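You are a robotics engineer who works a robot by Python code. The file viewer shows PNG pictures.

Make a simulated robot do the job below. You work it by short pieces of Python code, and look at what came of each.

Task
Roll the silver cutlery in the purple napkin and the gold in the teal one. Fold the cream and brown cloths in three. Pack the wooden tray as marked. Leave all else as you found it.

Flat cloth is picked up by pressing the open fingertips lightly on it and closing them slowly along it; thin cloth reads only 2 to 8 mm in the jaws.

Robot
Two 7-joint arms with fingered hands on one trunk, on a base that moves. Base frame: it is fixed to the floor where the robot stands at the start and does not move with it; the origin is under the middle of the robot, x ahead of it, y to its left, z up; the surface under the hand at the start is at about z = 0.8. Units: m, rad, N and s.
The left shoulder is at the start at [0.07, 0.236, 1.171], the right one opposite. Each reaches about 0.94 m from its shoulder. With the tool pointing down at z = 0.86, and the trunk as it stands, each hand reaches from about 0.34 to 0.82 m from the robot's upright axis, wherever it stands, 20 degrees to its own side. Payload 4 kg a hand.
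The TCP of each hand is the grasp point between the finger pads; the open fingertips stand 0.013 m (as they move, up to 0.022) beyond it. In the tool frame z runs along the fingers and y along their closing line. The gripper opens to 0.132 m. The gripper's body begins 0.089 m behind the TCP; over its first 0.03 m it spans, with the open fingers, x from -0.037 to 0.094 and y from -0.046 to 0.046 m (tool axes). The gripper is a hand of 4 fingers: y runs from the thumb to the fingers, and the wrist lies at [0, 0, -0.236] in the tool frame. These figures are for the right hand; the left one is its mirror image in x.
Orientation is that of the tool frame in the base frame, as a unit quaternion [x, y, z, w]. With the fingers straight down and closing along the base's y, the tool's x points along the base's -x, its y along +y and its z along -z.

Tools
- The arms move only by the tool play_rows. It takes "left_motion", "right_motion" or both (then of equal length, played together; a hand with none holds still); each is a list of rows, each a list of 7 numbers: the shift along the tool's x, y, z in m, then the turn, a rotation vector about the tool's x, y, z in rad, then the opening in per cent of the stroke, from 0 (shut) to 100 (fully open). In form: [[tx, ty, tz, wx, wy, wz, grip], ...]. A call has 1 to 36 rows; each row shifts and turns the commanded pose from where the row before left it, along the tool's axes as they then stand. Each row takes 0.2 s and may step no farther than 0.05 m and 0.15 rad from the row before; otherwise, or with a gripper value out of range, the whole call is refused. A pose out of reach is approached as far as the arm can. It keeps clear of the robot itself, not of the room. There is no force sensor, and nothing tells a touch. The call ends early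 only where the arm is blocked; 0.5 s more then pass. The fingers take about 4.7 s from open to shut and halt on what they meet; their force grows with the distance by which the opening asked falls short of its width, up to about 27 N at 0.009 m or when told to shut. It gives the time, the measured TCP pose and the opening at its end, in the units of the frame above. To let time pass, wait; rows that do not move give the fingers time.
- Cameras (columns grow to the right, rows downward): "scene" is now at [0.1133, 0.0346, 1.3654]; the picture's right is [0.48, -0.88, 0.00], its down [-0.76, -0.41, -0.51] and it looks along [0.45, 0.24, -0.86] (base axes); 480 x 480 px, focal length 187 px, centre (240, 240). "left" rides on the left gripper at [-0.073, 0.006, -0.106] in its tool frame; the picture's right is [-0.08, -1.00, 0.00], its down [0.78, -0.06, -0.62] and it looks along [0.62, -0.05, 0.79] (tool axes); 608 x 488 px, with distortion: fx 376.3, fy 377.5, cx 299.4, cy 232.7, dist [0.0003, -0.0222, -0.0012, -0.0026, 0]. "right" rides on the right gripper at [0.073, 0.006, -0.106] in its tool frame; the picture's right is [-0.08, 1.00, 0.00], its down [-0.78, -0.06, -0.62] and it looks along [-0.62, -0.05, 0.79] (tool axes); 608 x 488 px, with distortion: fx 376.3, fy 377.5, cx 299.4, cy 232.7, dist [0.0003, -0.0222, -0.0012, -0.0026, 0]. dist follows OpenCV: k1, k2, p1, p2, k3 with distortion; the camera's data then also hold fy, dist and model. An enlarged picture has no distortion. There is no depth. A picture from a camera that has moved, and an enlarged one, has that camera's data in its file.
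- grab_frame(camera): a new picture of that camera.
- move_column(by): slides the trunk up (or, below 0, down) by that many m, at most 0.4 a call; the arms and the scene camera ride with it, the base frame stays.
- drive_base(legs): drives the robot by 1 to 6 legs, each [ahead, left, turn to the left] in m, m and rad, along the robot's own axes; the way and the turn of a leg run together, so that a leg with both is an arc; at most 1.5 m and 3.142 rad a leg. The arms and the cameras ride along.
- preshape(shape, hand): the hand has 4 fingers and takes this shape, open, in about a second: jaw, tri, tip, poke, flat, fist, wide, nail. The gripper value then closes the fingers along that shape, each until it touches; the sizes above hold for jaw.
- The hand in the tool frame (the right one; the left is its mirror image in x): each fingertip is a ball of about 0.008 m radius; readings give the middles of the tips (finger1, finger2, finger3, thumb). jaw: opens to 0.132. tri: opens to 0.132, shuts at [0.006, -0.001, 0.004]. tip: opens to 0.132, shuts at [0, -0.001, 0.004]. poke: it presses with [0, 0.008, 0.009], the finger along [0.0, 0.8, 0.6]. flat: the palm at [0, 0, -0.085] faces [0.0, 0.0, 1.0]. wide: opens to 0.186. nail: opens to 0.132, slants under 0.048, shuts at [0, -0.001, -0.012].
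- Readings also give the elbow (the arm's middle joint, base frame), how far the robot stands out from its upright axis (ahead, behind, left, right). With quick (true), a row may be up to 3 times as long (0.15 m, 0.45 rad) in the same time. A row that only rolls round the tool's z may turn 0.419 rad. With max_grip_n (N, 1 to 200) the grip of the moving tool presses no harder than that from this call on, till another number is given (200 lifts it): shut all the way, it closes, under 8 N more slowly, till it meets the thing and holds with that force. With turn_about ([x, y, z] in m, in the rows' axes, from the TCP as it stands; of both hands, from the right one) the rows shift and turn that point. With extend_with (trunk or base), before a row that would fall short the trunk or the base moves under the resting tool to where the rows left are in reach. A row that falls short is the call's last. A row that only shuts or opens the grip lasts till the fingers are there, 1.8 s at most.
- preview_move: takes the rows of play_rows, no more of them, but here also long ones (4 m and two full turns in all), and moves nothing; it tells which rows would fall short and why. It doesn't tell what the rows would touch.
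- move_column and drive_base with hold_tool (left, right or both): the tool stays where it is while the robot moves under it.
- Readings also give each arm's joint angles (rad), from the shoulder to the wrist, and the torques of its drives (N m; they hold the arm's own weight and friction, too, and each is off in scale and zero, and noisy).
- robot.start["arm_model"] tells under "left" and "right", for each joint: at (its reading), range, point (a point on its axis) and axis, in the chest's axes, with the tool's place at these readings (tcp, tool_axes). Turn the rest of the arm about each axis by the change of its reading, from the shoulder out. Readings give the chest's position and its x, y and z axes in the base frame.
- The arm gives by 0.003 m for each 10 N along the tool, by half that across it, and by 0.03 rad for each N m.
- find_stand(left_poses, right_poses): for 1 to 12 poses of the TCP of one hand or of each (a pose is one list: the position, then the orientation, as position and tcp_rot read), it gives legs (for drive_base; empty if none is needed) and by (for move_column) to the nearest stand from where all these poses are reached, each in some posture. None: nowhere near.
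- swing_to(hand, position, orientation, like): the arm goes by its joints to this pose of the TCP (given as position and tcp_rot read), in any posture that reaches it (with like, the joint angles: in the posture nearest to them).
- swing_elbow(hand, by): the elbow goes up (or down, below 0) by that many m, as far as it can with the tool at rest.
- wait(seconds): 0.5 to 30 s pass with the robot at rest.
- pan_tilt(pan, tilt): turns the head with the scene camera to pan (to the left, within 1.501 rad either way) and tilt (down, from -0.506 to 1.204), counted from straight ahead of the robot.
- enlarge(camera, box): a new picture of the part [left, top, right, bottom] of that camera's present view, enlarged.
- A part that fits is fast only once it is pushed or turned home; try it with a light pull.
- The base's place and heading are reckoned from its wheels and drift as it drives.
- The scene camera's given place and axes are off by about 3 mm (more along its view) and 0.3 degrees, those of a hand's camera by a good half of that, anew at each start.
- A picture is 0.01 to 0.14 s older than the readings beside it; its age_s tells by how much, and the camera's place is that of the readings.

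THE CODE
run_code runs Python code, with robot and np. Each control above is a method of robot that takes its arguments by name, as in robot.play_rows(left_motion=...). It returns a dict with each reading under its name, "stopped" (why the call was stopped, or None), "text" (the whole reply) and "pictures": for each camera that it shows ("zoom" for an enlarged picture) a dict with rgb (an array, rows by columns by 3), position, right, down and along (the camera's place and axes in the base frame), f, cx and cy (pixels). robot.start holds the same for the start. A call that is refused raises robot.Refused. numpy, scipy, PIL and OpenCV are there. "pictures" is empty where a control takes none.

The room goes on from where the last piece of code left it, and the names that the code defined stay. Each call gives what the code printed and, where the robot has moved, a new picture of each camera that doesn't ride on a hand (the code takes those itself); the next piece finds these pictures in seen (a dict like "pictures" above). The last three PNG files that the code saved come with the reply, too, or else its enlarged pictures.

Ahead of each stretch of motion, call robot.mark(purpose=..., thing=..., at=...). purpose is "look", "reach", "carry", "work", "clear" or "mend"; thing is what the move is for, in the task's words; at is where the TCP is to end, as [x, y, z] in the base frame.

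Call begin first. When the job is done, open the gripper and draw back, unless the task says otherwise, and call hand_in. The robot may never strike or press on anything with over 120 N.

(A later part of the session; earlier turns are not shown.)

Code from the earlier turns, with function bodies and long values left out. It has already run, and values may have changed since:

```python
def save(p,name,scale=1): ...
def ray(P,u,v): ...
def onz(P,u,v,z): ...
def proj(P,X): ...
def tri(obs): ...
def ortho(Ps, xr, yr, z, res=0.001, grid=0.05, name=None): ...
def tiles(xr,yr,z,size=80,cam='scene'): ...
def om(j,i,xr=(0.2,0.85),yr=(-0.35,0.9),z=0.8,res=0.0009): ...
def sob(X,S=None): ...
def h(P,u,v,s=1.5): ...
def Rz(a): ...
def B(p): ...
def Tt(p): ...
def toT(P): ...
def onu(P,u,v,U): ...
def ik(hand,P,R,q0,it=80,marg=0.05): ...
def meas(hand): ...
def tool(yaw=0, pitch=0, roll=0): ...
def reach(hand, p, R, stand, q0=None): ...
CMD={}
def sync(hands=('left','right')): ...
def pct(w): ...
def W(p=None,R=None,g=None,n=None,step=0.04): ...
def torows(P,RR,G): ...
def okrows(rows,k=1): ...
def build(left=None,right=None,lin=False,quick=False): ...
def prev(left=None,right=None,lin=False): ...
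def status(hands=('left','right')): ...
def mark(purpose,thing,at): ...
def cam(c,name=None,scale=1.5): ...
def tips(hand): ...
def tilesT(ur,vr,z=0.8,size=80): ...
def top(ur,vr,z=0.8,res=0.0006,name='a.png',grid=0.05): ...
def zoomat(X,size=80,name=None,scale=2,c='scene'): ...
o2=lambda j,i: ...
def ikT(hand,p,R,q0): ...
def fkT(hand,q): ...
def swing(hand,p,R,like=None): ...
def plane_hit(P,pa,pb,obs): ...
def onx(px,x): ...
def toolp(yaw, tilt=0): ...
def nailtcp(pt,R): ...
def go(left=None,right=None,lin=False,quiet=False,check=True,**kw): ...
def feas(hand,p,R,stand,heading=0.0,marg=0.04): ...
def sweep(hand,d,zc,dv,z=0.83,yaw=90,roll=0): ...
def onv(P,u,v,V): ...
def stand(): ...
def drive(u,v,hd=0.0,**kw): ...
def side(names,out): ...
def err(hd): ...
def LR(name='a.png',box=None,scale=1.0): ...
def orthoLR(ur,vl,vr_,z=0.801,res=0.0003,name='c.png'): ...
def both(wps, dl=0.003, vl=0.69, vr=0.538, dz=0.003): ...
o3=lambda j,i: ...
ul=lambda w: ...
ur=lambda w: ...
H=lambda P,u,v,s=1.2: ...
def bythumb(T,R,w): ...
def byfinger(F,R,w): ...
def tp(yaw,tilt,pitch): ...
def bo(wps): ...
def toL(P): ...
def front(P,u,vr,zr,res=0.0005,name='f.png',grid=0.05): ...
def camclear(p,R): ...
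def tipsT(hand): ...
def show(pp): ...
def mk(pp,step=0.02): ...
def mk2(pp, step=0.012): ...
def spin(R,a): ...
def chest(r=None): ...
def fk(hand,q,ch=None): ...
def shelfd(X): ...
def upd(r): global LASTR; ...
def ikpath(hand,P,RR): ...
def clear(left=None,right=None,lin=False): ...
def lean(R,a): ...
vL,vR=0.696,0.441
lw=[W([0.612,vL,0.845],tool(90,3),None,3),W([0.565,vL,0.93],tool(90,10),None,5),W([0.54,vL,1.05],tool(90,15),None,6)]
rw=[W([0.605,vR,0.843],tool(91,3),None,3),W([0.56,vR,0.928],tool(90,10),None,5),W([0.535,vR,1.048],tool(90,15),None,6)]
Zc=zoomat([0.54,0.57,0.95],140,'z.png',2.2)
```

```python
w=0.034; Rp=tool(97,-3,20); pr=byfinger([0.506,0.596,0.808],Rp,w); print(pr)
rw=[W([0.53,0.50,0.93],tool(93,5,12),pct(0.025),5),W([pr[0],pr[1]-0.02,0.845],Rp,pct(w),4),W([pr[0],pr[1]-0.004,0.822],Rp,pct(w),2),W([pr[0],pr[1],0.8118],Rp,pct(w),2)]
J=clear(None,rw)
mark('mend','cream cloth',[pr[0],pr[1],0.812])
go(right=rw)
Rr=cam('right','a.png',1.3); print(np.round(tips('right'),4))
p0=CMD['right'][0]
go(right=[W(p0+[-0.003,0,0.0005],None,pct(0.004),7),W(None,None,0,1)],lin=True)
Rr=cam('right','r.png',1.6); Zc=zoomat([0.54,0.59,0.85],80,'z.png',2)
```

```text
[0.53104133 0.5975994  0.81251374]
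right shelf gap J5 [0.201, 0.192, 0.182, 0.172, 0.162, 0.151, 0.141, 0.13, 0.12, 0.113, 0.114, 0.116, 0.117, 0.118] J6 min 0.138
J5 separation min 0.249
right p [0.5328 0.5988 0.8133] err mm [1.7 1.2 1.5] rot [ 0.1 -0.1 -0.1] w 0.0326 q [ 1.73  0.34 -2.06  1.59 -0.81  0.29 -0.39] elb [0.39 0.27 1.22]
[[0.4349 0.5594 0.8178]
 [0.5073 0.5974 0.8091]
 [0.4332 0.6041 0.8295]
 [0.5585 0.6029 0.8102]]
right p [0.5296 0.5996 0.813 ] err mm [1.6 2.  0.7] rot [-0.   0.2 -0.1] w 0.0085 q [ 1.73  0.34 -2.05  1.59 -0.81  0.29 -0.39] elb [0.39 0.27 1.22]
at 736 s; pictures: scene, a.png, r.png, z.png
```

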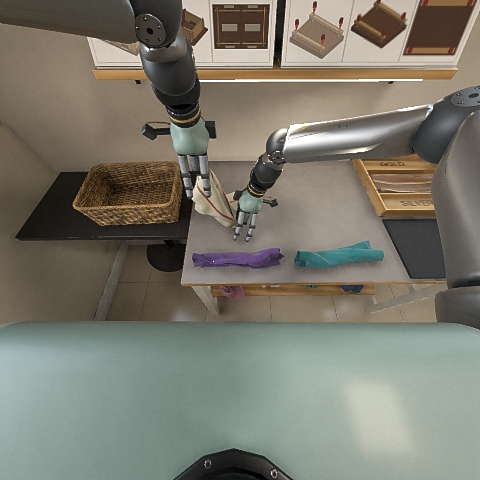

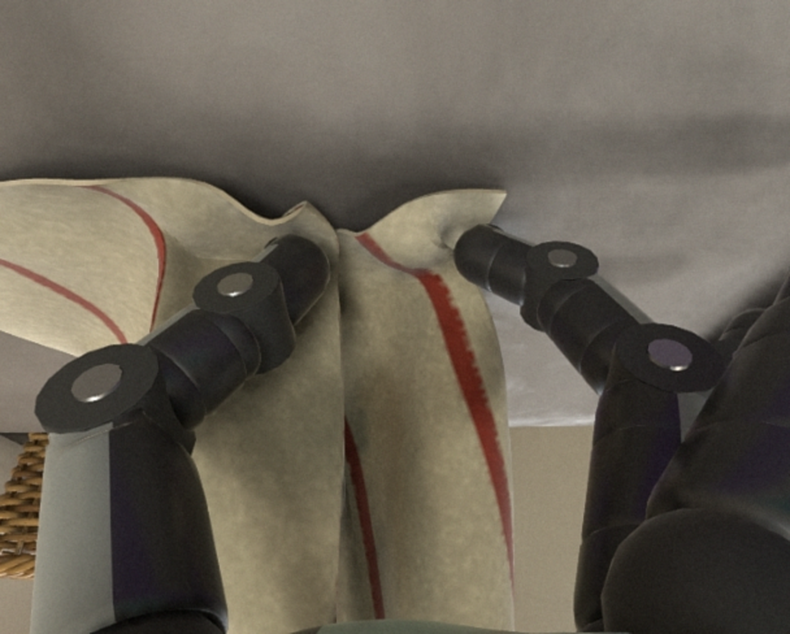

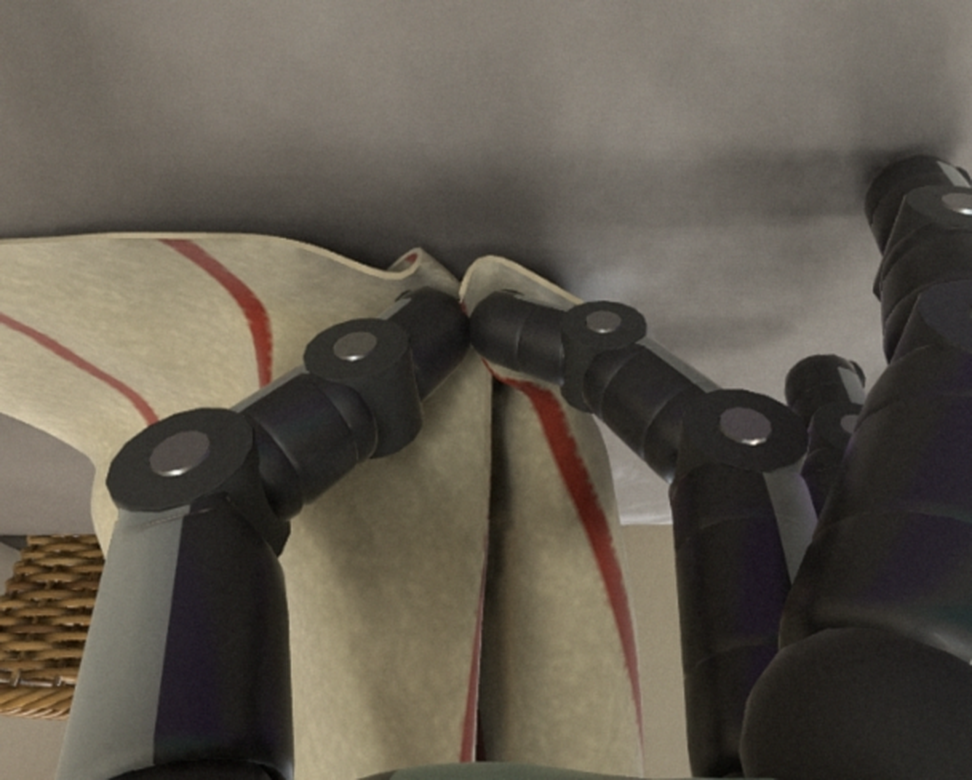

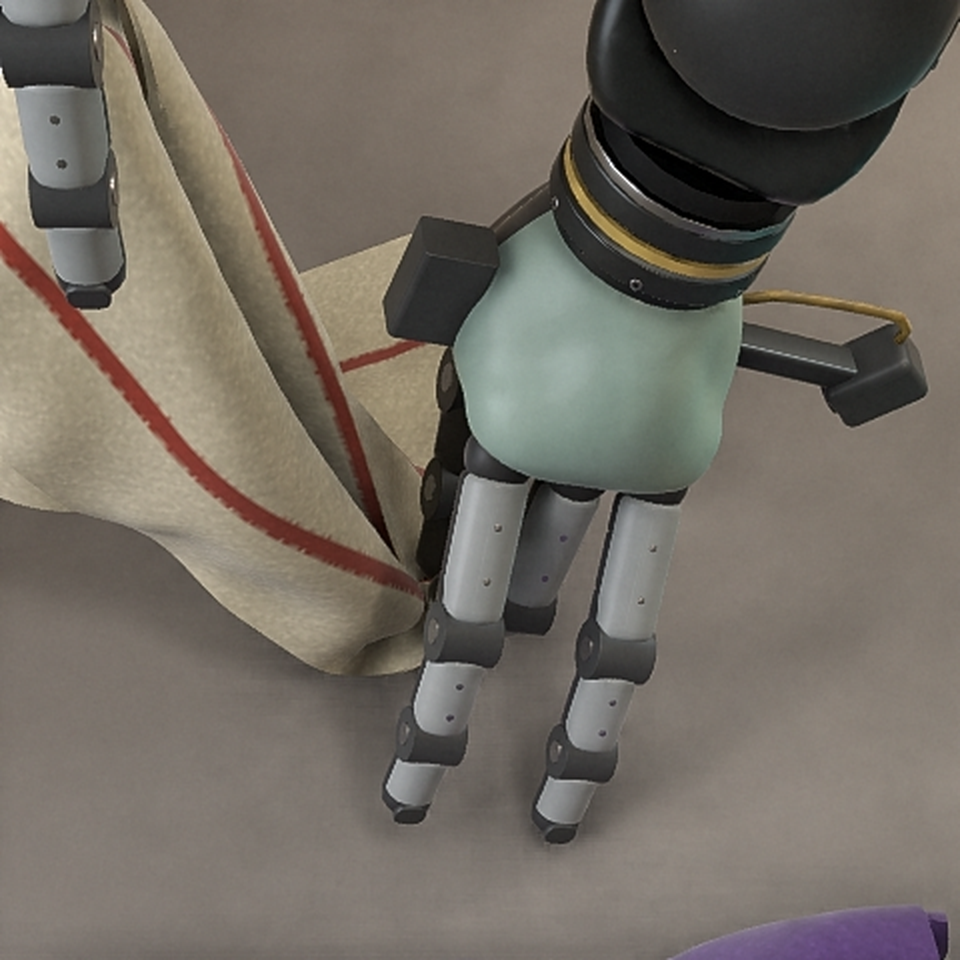

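```python
rw=[W([0.532,0.585,0.83],tool(96,0,22),None,2),W([0.55,0.525,0.885],tool(93,8,25),None,4),W([0.575,0.468,0.98],tool(90,18,20),None,5),W([0.60,0.455,1.085],tool(90,28,15),None,5)]
lw=[W(None,None,None,2),W([0.55,0.696,1.045],tool(90,17),None,4),W([0.575,0.696,1.03],tool(90,22),None,5),W([0.60,0.696,1.015],tool(90,28),None,5)]
J=clear(lw,rw)
mark('mend','cream cloth',[0.60,0.455,1.085])
go(lw,rw)
Zc=zoomat([0.60,0.57,0.95],130,'z.png',2.2)
L=cam('left','l.png',1.3); Rr=cam('right','r.png',1.3)
```

```text
left shelf gap J5 [0.198, 0.198, 0.198, 0.199, 0.199, 0.197, 0.196, 0.195, 0.194, 0.192, 0.189, 0.187, 0.186, 0.185, 0.184, 0.183, 0.182] J6 min 0.166
right shelf gap J5 [0.12, 0.123, 0.125, 0.128, 0.131, 0.134, 0.139, 0.144, 0.15, 0.155, 0.16, 0.165, 0.17, 0.175, 0.18, 0.185, 0.189] J6 min 0.148
J5 separation min 0.314
left p [0.5988 0.6973 1.0137] err mm [-1.2  1.3 -1.3] rot [-0.2 -0.2  0. ] w 0.0107 q [ 2.22  0.41 -2.06  1.9  -1.12 -0.   -0.11] elb [0.34 0.95 1.37]
right p [0.6013 0.4562 1.0845] err mm [ 1.3  1.2 -0.5] rot [0.3 0.3 0. ] w 0.0052 q [ 2.26  0.72 -1.96  1.92 -1.06  0.14 -0.26] elb [0.28 0.16 1.35]
at 740 s; pictures: scene, z.png, l.png, r.png
```

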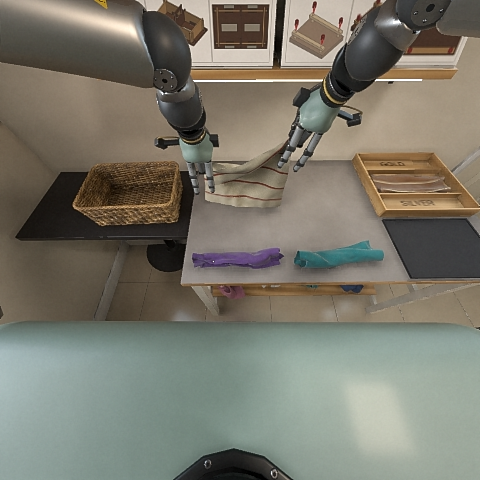

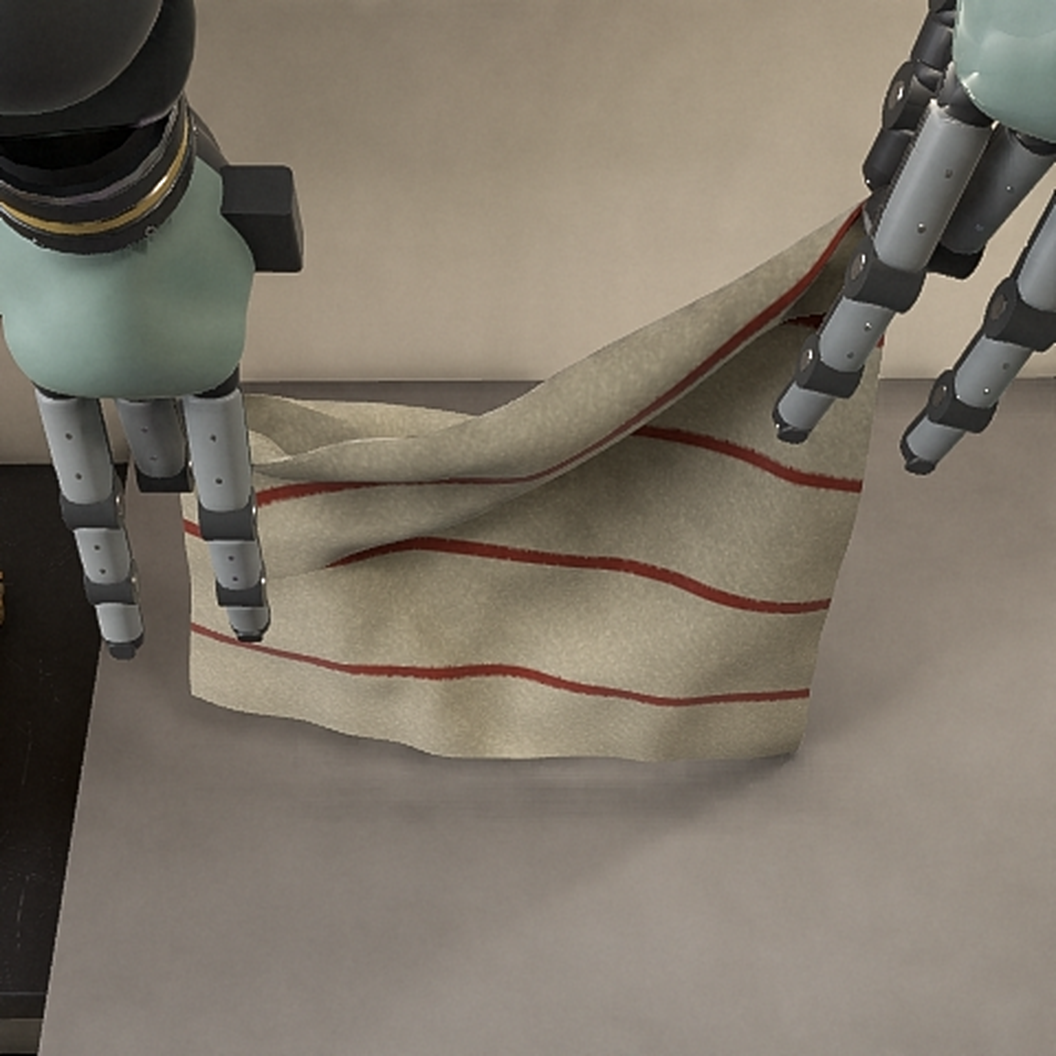

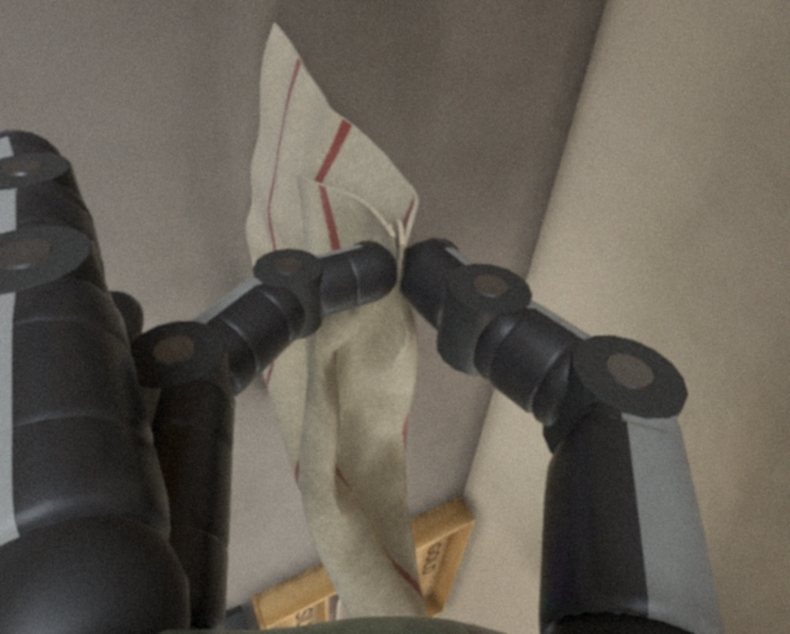

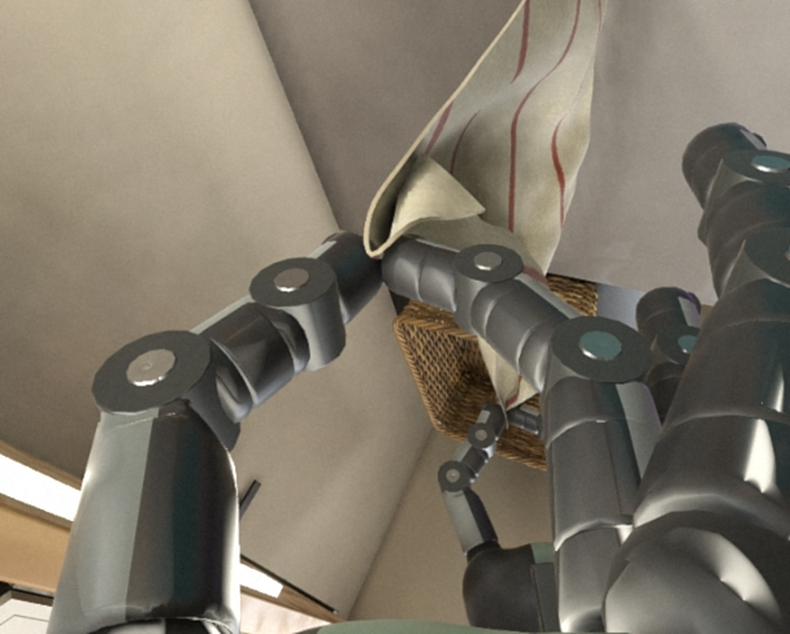

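```python
print('BL',tri([h(L,275,22,1.3),h(toL(Zc),192,692,2.2)]))
print('BR',onu(Zc,798/2.2,752/2.2,0.615),onu(Zc,450/2.2,757/2.2,0.61))
def handclear(hand,p,R):
    s=-1 if hand=='left' else 1
    pts=[[s*x,y,z] for x in (0.06,0.105) for y in (-0.015,0.025) for z in (-0.09,-0.14)]
    pts+=[[0.047*np.cos(a),0.047*np.sin(a),z] for a in np.linspace(0,6.28,12) for z in (-0.1,-0.15,-0.2,-0.25)]
    pts+=[[x,y,z] for x in (-0.012,0.012) for y,z in ((-0.03,-0.005),(-0.052,-0.035),(-0.052,-0.06),(-0.048,-0.09))]
    return shelfd(np.array(p)+np.array(pts)@R.T).min().round(3)
rw=[W([0.64,0.455,1.10],tool(90,38,15),None,3),W([0.668,0.455,1.098],tool(90,44,15),None,3),W([0.668,0.455,1.085],tool(90,44,15),None,3),W([0.645,0.454,1.055],tool(90,38,15),None,3),W([0.58,0.452,0.99],tool(90,22,12),None,6),W([0.515,0.45,0.92],tool(90,8,8),None,6)]
lw=[W([0.64,0.696,1.02],tool(90,36),None,3),W([0.668,0.696,1.015],tool(90,40),None,3),W([0.668,0.696,1.0],tool(90,40),None,3),W([0.645,0.696,0.97],tool(90,34),None,3),W([0.58,0.696,0.905],tool(90,18),None,6),W([0.525,0.696,0.848],tool(90,2),None,6)]
out,rows,n=build(lw,rw)
for hd in out: print(hd,min(handclear(hd,p,R) for p,R in zip(*out[hd][:2])))
print(np.linalg.norm(out['left'][0]-out['right'][0],axis=1).round(3))
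J=clear(lw,rw); r=prev(lw,rw)
```

```text
BL (array([0.62996022, 0.72405934, 0.83243749]), [0.00022841629420359752, 0.00022841629420338838])
BR [0.615      0.43319867 0.79570456] [0.61       0.60686968 0.798929  ]
left 0.075
right 0.02
[0.251 0.252 0.253 0.254 0.254 0.254 0.255 0.255 0.255 0.256 0.256 0.256
 0.256 0.257 0.257 0.258 0.258 0.258 0.258 0.258 0.258 0.258 0.257 0.257
 0.257]
left shelf gap J5 [0.181, 0.176, 0.172, 0.169, 0.161, 0.154, 0.153, 0.153, 0.152, 0.151, 0.148, 0.15, 0.152, 0.151, 0.151, 0.152, 0.152, 0.152, 0.151, 0.149, 0.147, 0.145, 0.142, 0.139, 0.136] J6 min 0.136
right shelf gap J5 [0.189, 0.187, 0.185, 0.184, 0.178, 0.173, 0.173, 0.173, 0.172, 0.172, 0.169, 0.171, 0.173, 0.173, 0.174, 0.174, 0.175, 0.175, 0.175, 0.176, 0.176, 0.176, 0.175, 0.175, 0.175] J6 min 0.149
J5 separation min 0.293
preview 24 rows: every row is in reach
left fingertips at the last pose, as now bent (base frame): [[0.351, 0.767, 0.843], [0.432, 0.754, 0.846], [0.363, 0.722, 0.841], [0.449, 0.756, 0.845]]
right fingertips at the last pose, as now bent (base frame): [[0.385, 0.479, 0.903], [0.454, 0.509, 0.916], [0.38, 0.525, 0.908], [0.47, 0.511, 0.918]]
at 743 s; pictures: scene
```

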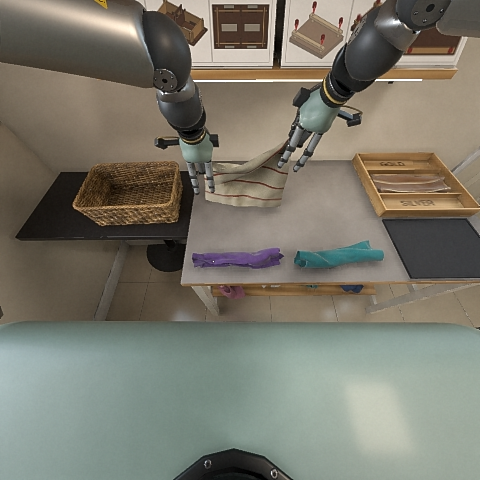

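```python
rw=[W([0.625,0.455,1.105],tool(90,40,15),None,3),W([0.664,0.455,1.104],tool(90,48,15),None,4),W([0.664,0.455,1.092],tool(90,48,15),None,3),W([0.645,0.454,1.058],tool(90,40,15),None,3),W([0.58,0.452,0.99],tool(90,22,12),None,6),W([0.515,0.45,0.925],tool(90,8,8),None,6)]
lw=[W([0.625,0.696,1.03],tool(90,34),None,3),W([0.664,0.696,1.028],tool(90,40),None,4),W([0.664,0.696,1.008],tool(90,40),None,3),W([0.645,0.696,0.968],tool(90,34),None,3),W([0.58,0.696,0.903],tool(90,18),None,6),W([0.525,0.696,0.85],tool(90,2),None,6)]
out,rows,n=build(lw,rw)
print(min(handclear('right',p,R) for p,R in zip(*out['right'][:2])))
mark('mend','cream cloth',[0.525,0.696,0.85])
go(lw,rw)
Zc=zoomat([0.60,0.57,0.83],130,'z.png',2.2)
L=cam('left','l.png',1.3); Rr=cam('right','r.png',1.3)
```

```text
0.027
left p [0.5243 0.6967 0.8483] err mm [-0.7  0.7 -1.7] rot [-0.2 -0.2  0. ] w 0.0106 q [ 1.93  0.34 -2.15  1.76 -1.05  0.21 -0.18] elb [0.38 0.92 1.29]
right p [0.517  0.4515 0.9249] err mm [ 2.   1.5 -0.1] rot [ 0.2 -0.1 -0.2] w 0.005 q [ 2.07  0.65 -2.07  1.98 -1.06  0.18 -0.24] elb [0.32 0.17 1.31]
at 748 s; pictures: scene, z.png, l.png, r.png
```

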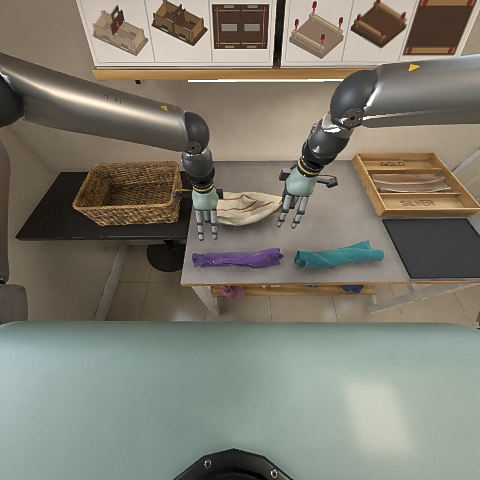

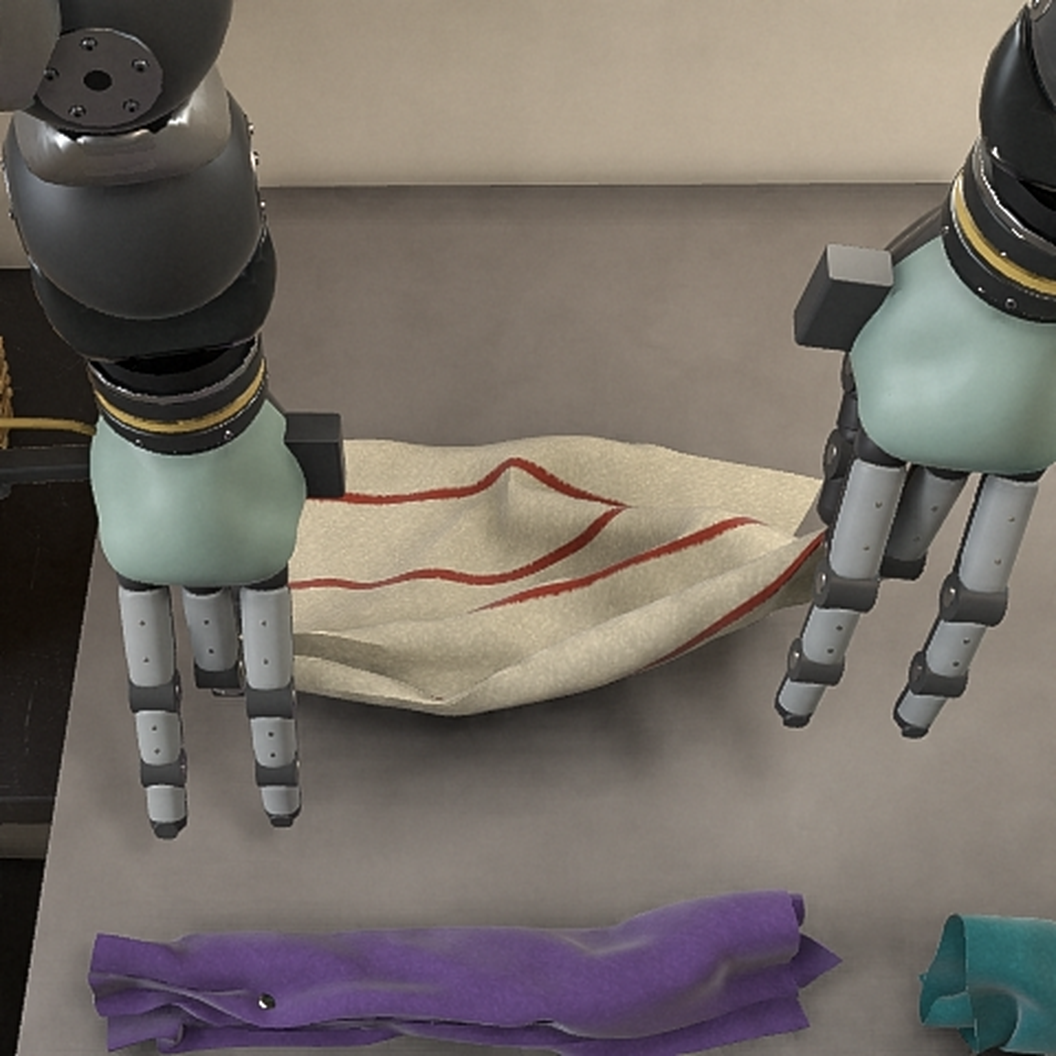

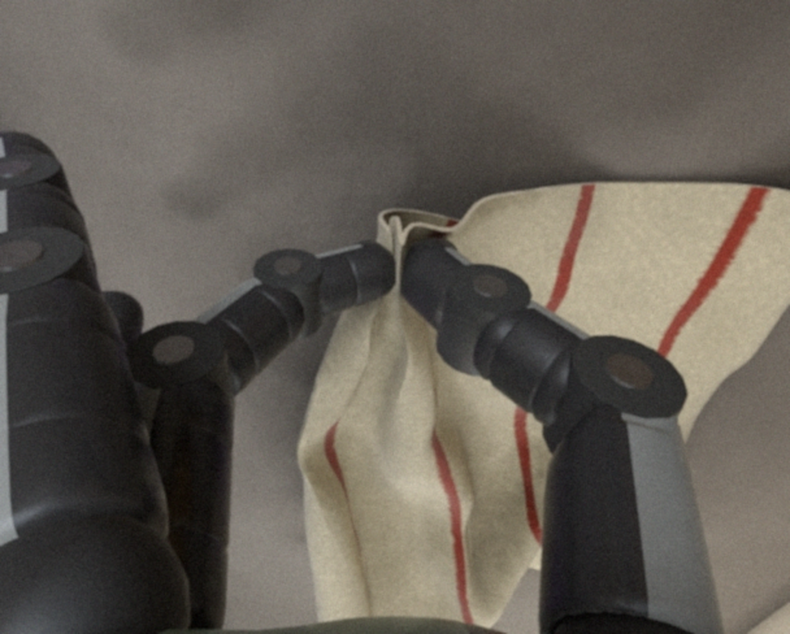

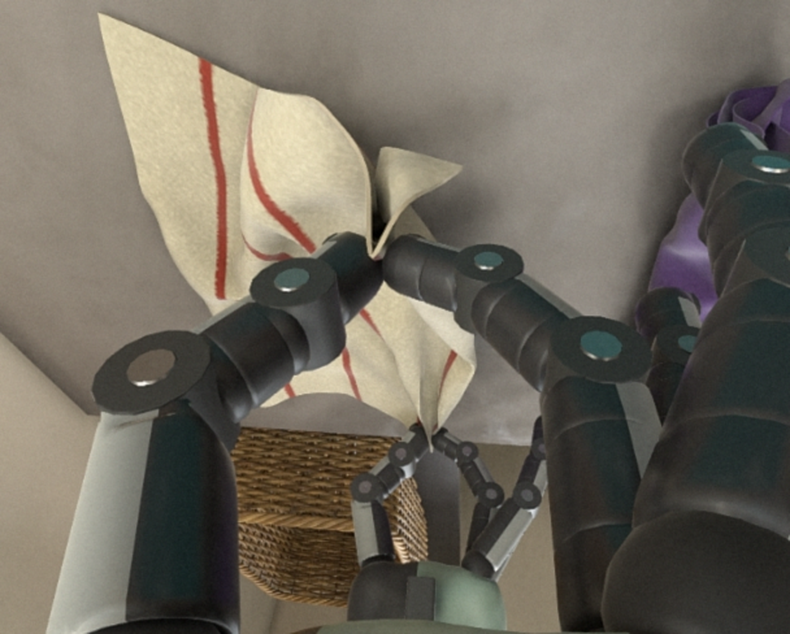

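```python
for nm,x,y in [('FR',100,14),('s5',205,60),('edge',255,87),('s5 in',222,290)]: print('R',nm,onz(Rr,x/1.3,y/1.3,0.802).round(4))
for nm,x,y in [('s4',588,186),('s5',758,189),('edge',490,195),('s4in',552,305)]: print('L',nm,onz(L,x/1.3,y/1.3,0.804).round(4))
ortho([Rr],(0.46,0.72),(0.38,0.60),0.802,0.0003,0.02,'a.png')
ortho([Zc],(0.44,0.76),(0.38,0.76),0.802,0.0004,0.02,'z.png')
```

```text
R FR [0.6552 0.4177 0.802 ]
R s5 [0.6146 0.4392 0.802 ]
R edge [0.5949 0.4521 0.802 ]
R s5 in [0.6603 0.5854 0.802 ]
L s4 [0.5938 0.7037 0.804 ]
L s5 [0.6551 0.7066 0.804 ]
L edge [0.5609 0.6984 0.804 ]
L s4in [0.5962 0.6523 0.804 ]
at 748 s; pictures: a.png, z.png
```

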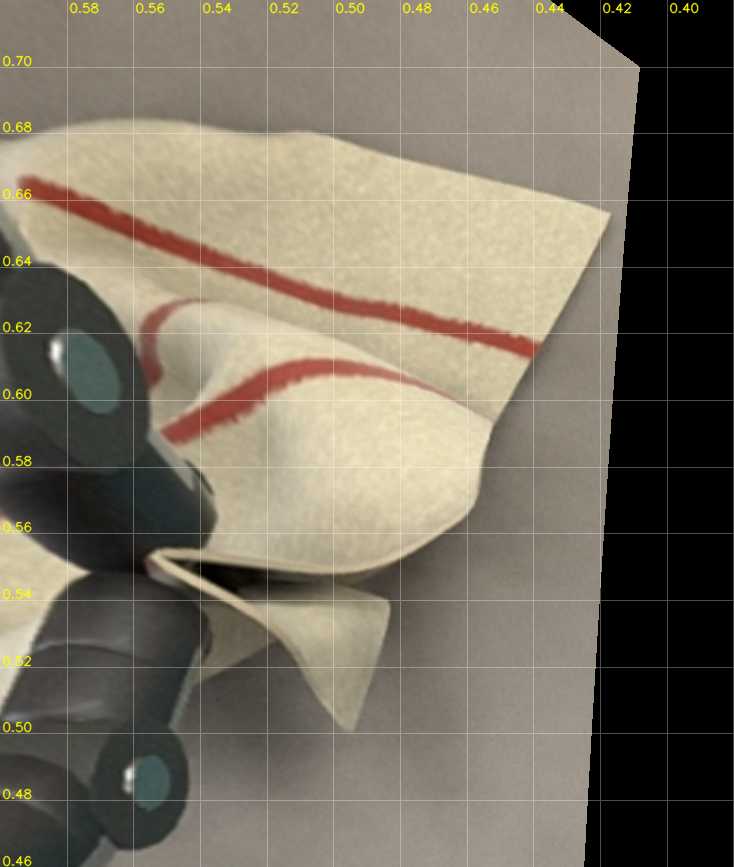

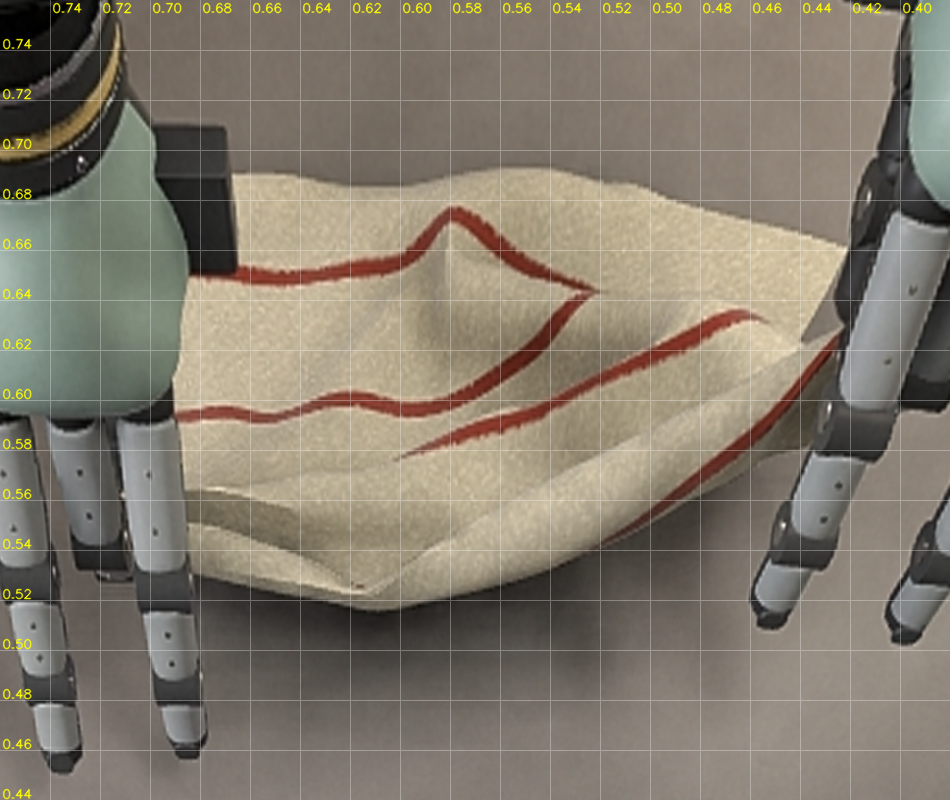

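```python
rw=[W([0.485,0.45,0.895],tool(90,-4,6),None,3),W([0.463,0.45,0.858],tool(90,-12,3),None,4)]
mark('mend','cream cloth',[0.463,0.45,0.858])
go(right=rw)
Rr=cam('right','a.png',1.3)
go(right=[W(None,None,pct(0.018),3),W([0.455,0.45,0.86],None,pct(0.028),2),W([0.48,0.445,0.885],tool(90,-6,2),pct(0.045),3),W([0.525,0.445,0.865],toolp(90,-1),pct(0.06),3)])
Rr=cam('right','r.png',1.3)
ortho([Rr],(0.42,0.68),(0.38,0.58),0.802,0.0003,0.02,'b.png')
Zc=zoomat([0.56,0.55,0.83],110,'z.png',2.2)
```

```text
right p [0.4638 0.4514 0.8576] err mm [ 0.8  1.4 -0.4] rot [ 0.3 -0.1  0.1] w 0.0049 q [ 1.92  0.5  -2.12  1.81 -1.14  0.42 -0.31] elb [0.36 0.22 1.28]
right p [0.5269 0.4468 0.8643] err mm [ 1.9  1.8 -0.7] rot [0.2 0.1 0. ] w 0.0568 q [ 1.96  0.47 -2.14  1.78 -1.11  0.24 -0.3 ] elb [0.36 0.23 1.29]
at 754 s; pictures: scene, r.png, b.png, z.png
```

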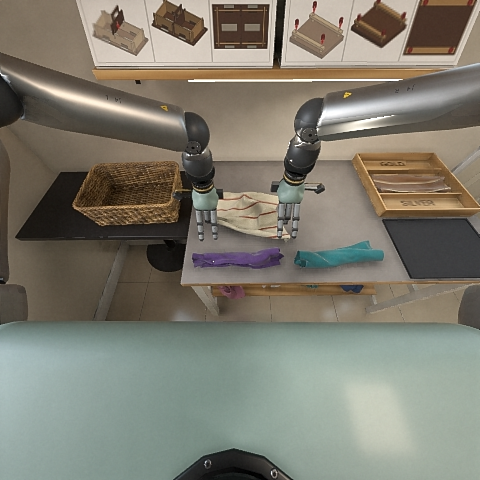

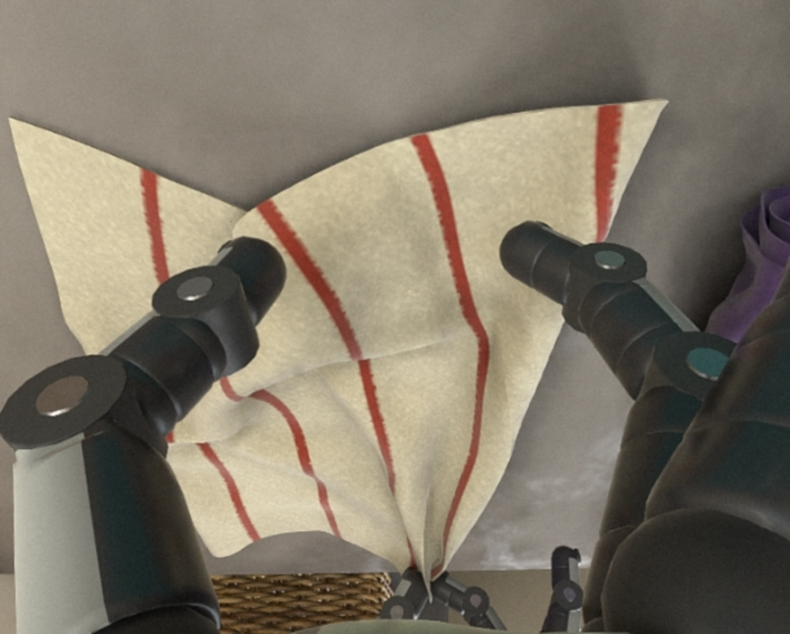

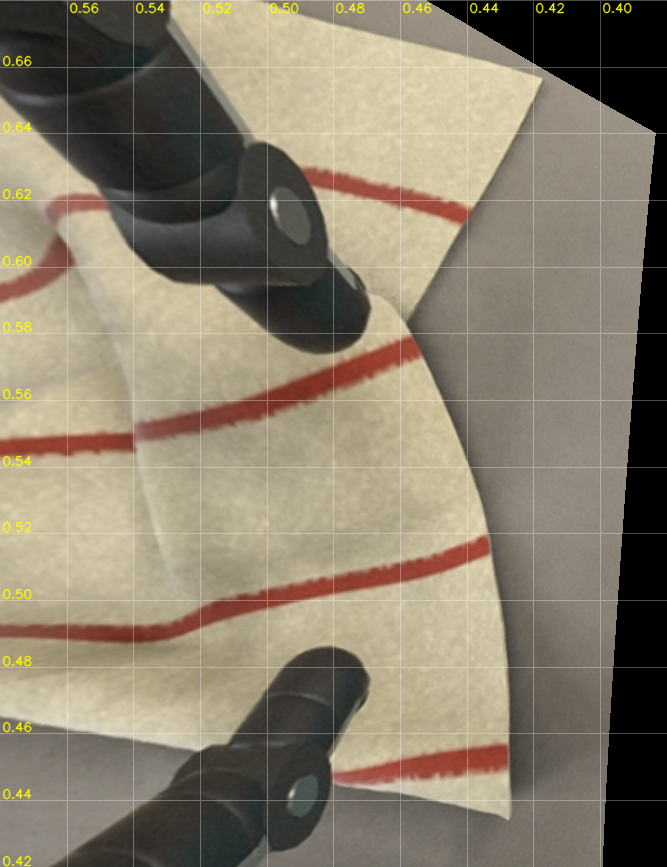

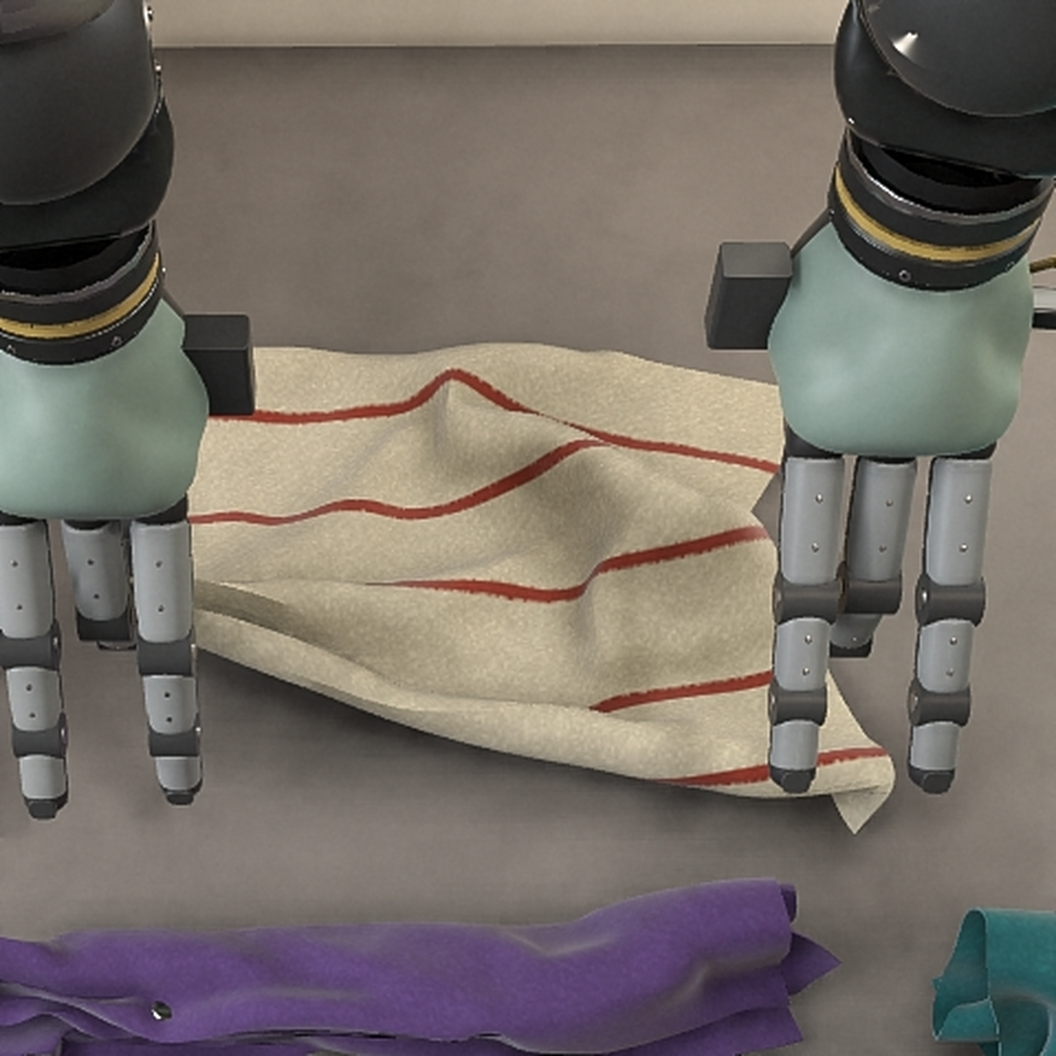

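```python
w=0.06; RRs=toolp(107,-1.4); pr=np.array([0.519,0.459,0.8113])
mark('mend','cream cloth',pr)
go(right=[W([pr[0],pr[1],0.83],RRs,pct(w),3),W([pr[0],pr[1],0.818],RRs,None,2),W(pr,RRs,None,2)])
Rr=cam('right','a.png',1.3); print(np.round(tips('right'),4))
go(right=[W(None,None,pct(0.004),12),W(None,None,0,1)],lin=True)
Rr=cam('right','r.png',1.3)
Zr=zoomat([0.52,0.455,0.82],160,'b.png',1.5,c='right')
```

```text
right p [0.5205 0.4609 0.8133] err mm [1.5 1.9 2. ] rot [ 0.2  0.4 -0.3] w 0.0594 q [ 1.88  0.41 -2.22  1.76 -1.    0.18 -0.56] elb [0.38 0.25 1.27]
[[0.4297 0.4088 0.8238]
 [0.4845 0.4498 0.8068]
 [0.415  0.4533 0.8234]
 [0.5575 0.4719 0.8093]]
right p [0.5208 0.4605 0.8113] err mm [ 1.8  1.5 -0. ] rot [0.1 0.  0.2] w 0.0118 q [ 1.88  0.41 -2.22  1.76 -1.    0.17 -0.56] elb [0.38 0.25 1.27]
at 759 s; pictures: scene, a.png, r.png, b.png
```

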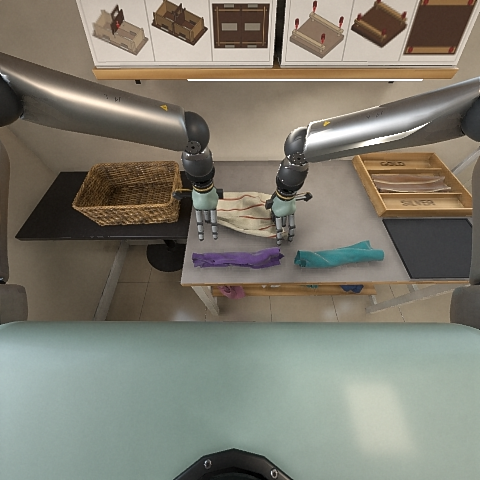

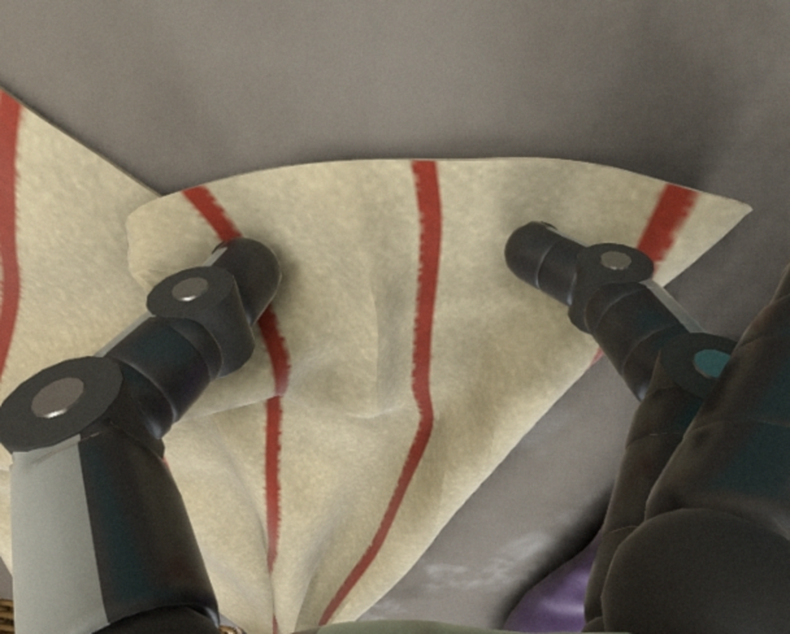

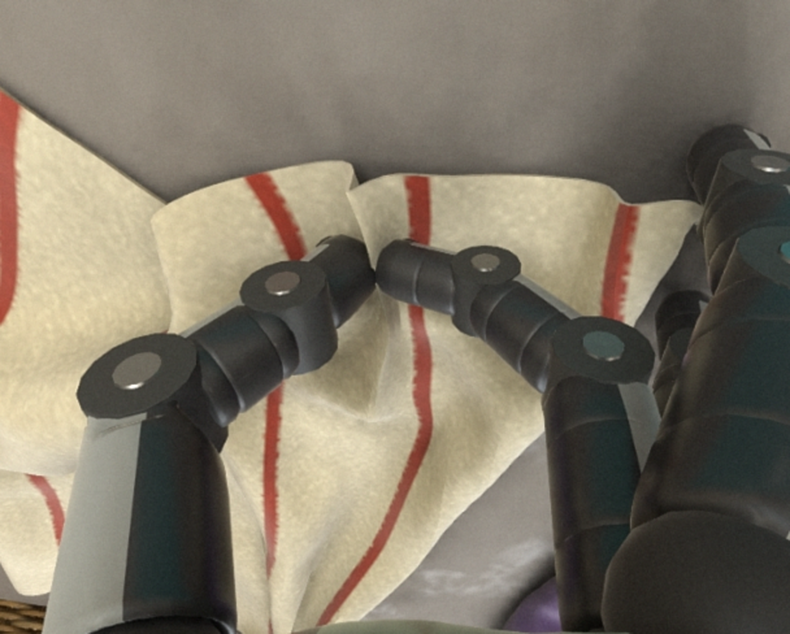

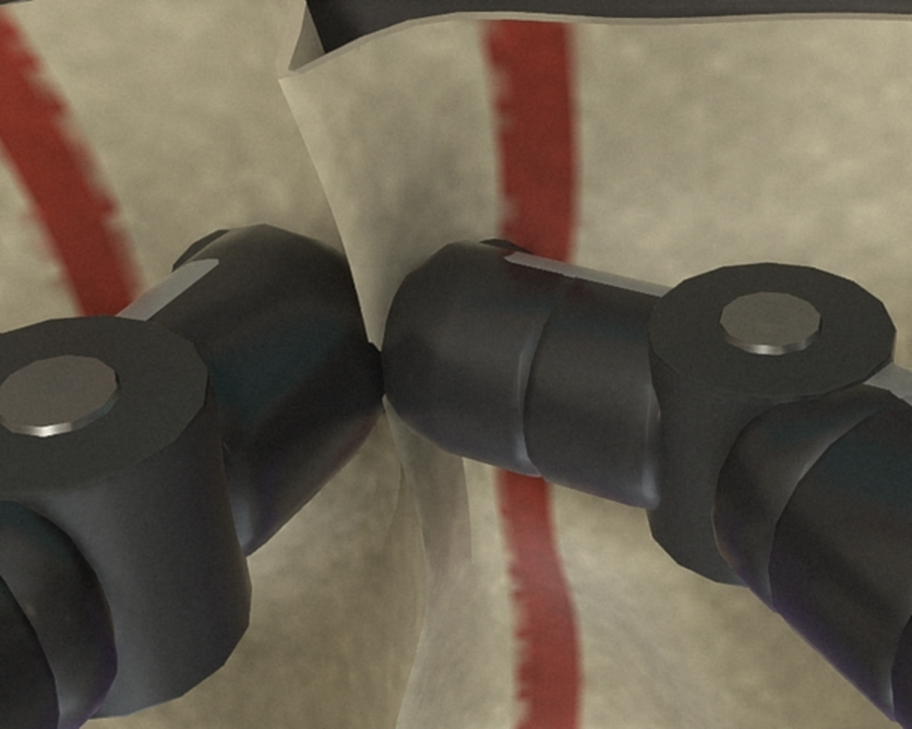

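```python
w=0.04; RRs=toolp(107,-2.2); d=RRs[:,1].copy(); d[2]=0; d/=np.linalg.norm(d)
p0=CMD['right'][0].copy(); p1=p0+d*0.0145; p1[2]=0.8115
mark('mend','cream cloth',p1)
go(right=[W(p0+[0,0,0.002],None,pct(0.016),3),W(p0+[0,0,0.009]+d*0.003,None,pct(0.022),2),W(p1+[0,0,0.008],RRs,pct(w),4),W(p1,RRs,pct(w),3)])
Rr=cam('right','a.png',1.3); print(np.round(tips('right'),4))
go(right=[W(p1+d*0.013,None,pct(0.004),9),W(None,None,0,1)],lin=True)
Rr=cam('right','r.png',1.3)
Zr=zoomat(meas('right')[0],160,'b.png',1.5,c='right')
```

```text
right p [0.5061 0.4559 0.8134] err mm [1.  1.1 1.9] rot [-0.2  0.4  0.2] w 0.0402 q [ 1.89  0.44 -2.21  1.83 -1.    0.13 -0.54] elb [0.37 0.24 1.27]
[[0.4149 0.4039 0.821 ]
 [0.4797 0.4476 0.807 ]
 [0.4004 0.4473 0.8221]
 [0.5337 0.4645 0.8101]]
right p [0.4944 0.4528 0.8147] err mm [1.7 1.8 3.2] rot [-0.1  0.1  0.2] w 0.0 q [ 1.9   0.46 -2.21  1.88 -1.01  0.11 -0.52] elb [0.37 0.23 1.27]
at 765 s; pictures: scene, a.png, r.png, b.png
```

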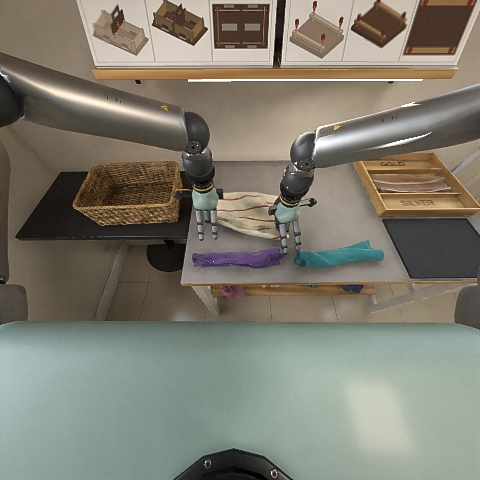

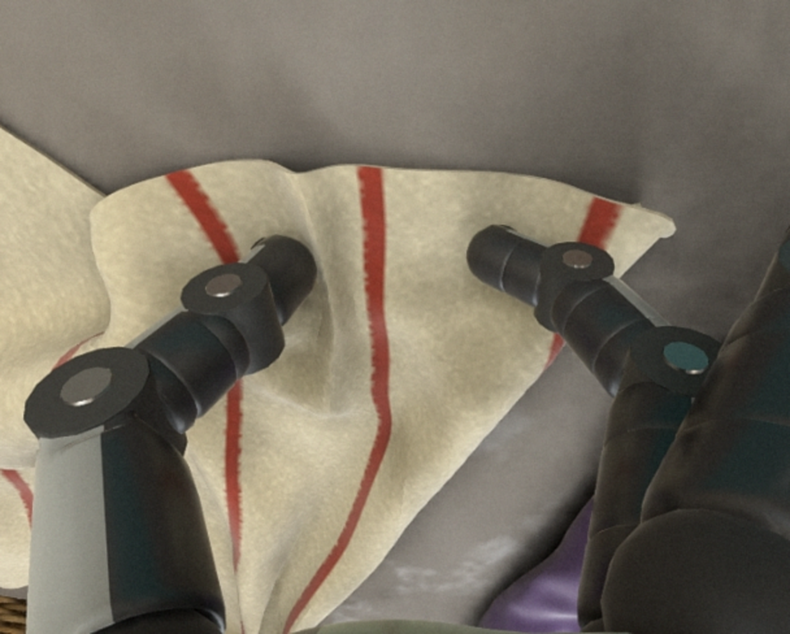

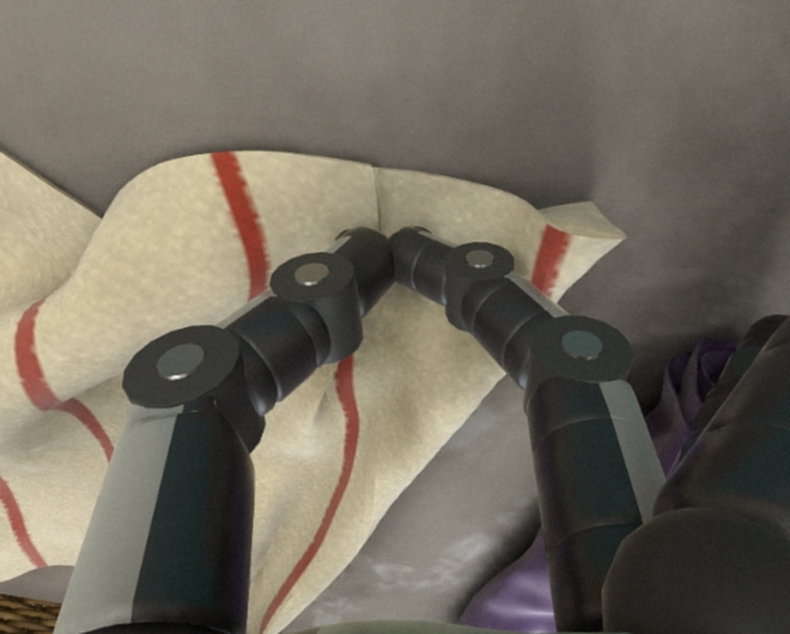

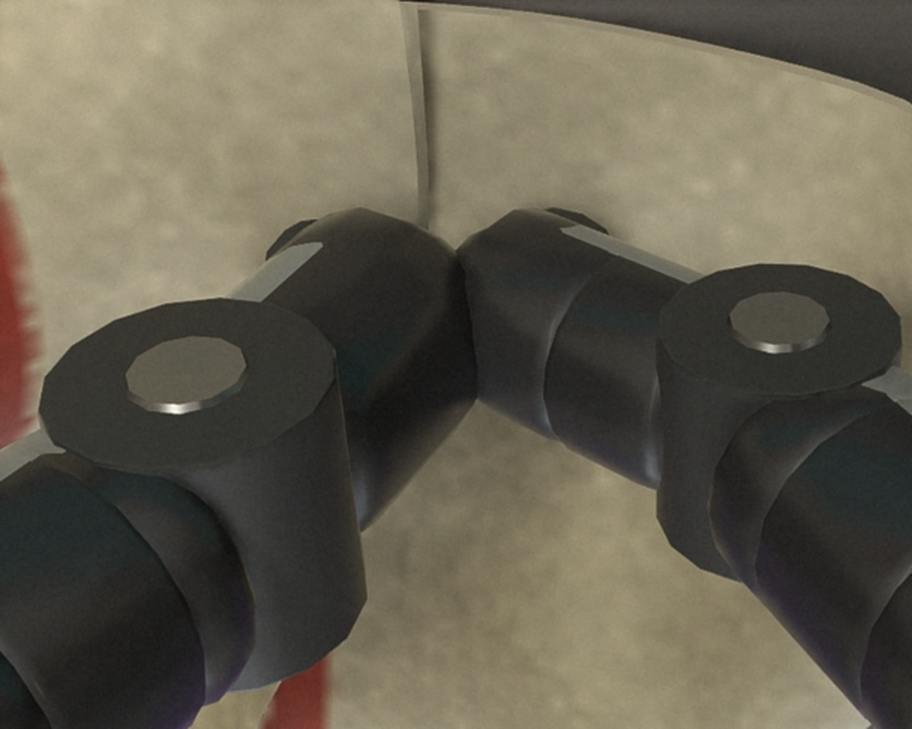

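```python
p0=CMD['right'][0].copy()
mark('mend','cream cloth',[0.50,0.454,0.826])
go(right=[W([p0[0]+0.002,p0[1],0.826],None,pct(0.012),3),W([0.499,0.4535,0.828],toolp(107,-1.5),pct(0.038),5)])
Rr=cam('right','r.png',1.3)
ortho([Rr],(0.42,0.62),(0.39,0.55),0.804,0.00025,0.02,'b.png')
Zc=zoomat([0.45,0.45,0.82],70,'z.png',2); print(np.round(tips('right'),4))
```

```text
right p [0.5012 0.4547 0.8282] err mm [2.2 1.2 0.2] rot [0.1 0.3 0.2] w 0.0295 q [ 1.92  0.46 -2.19  1.86 -1.03  0.15 -0.53] elb [0.37 0.23 1.28]
[[0.4112 0.4033 0.8373]
 [0.4794 0.4477 0.8222]
 [0.3966 0.4465 0.8373]
 [0.5249 0.4621 0.8253]]
at 768 s; pictures: scene, r.png, b.png, z.png
```

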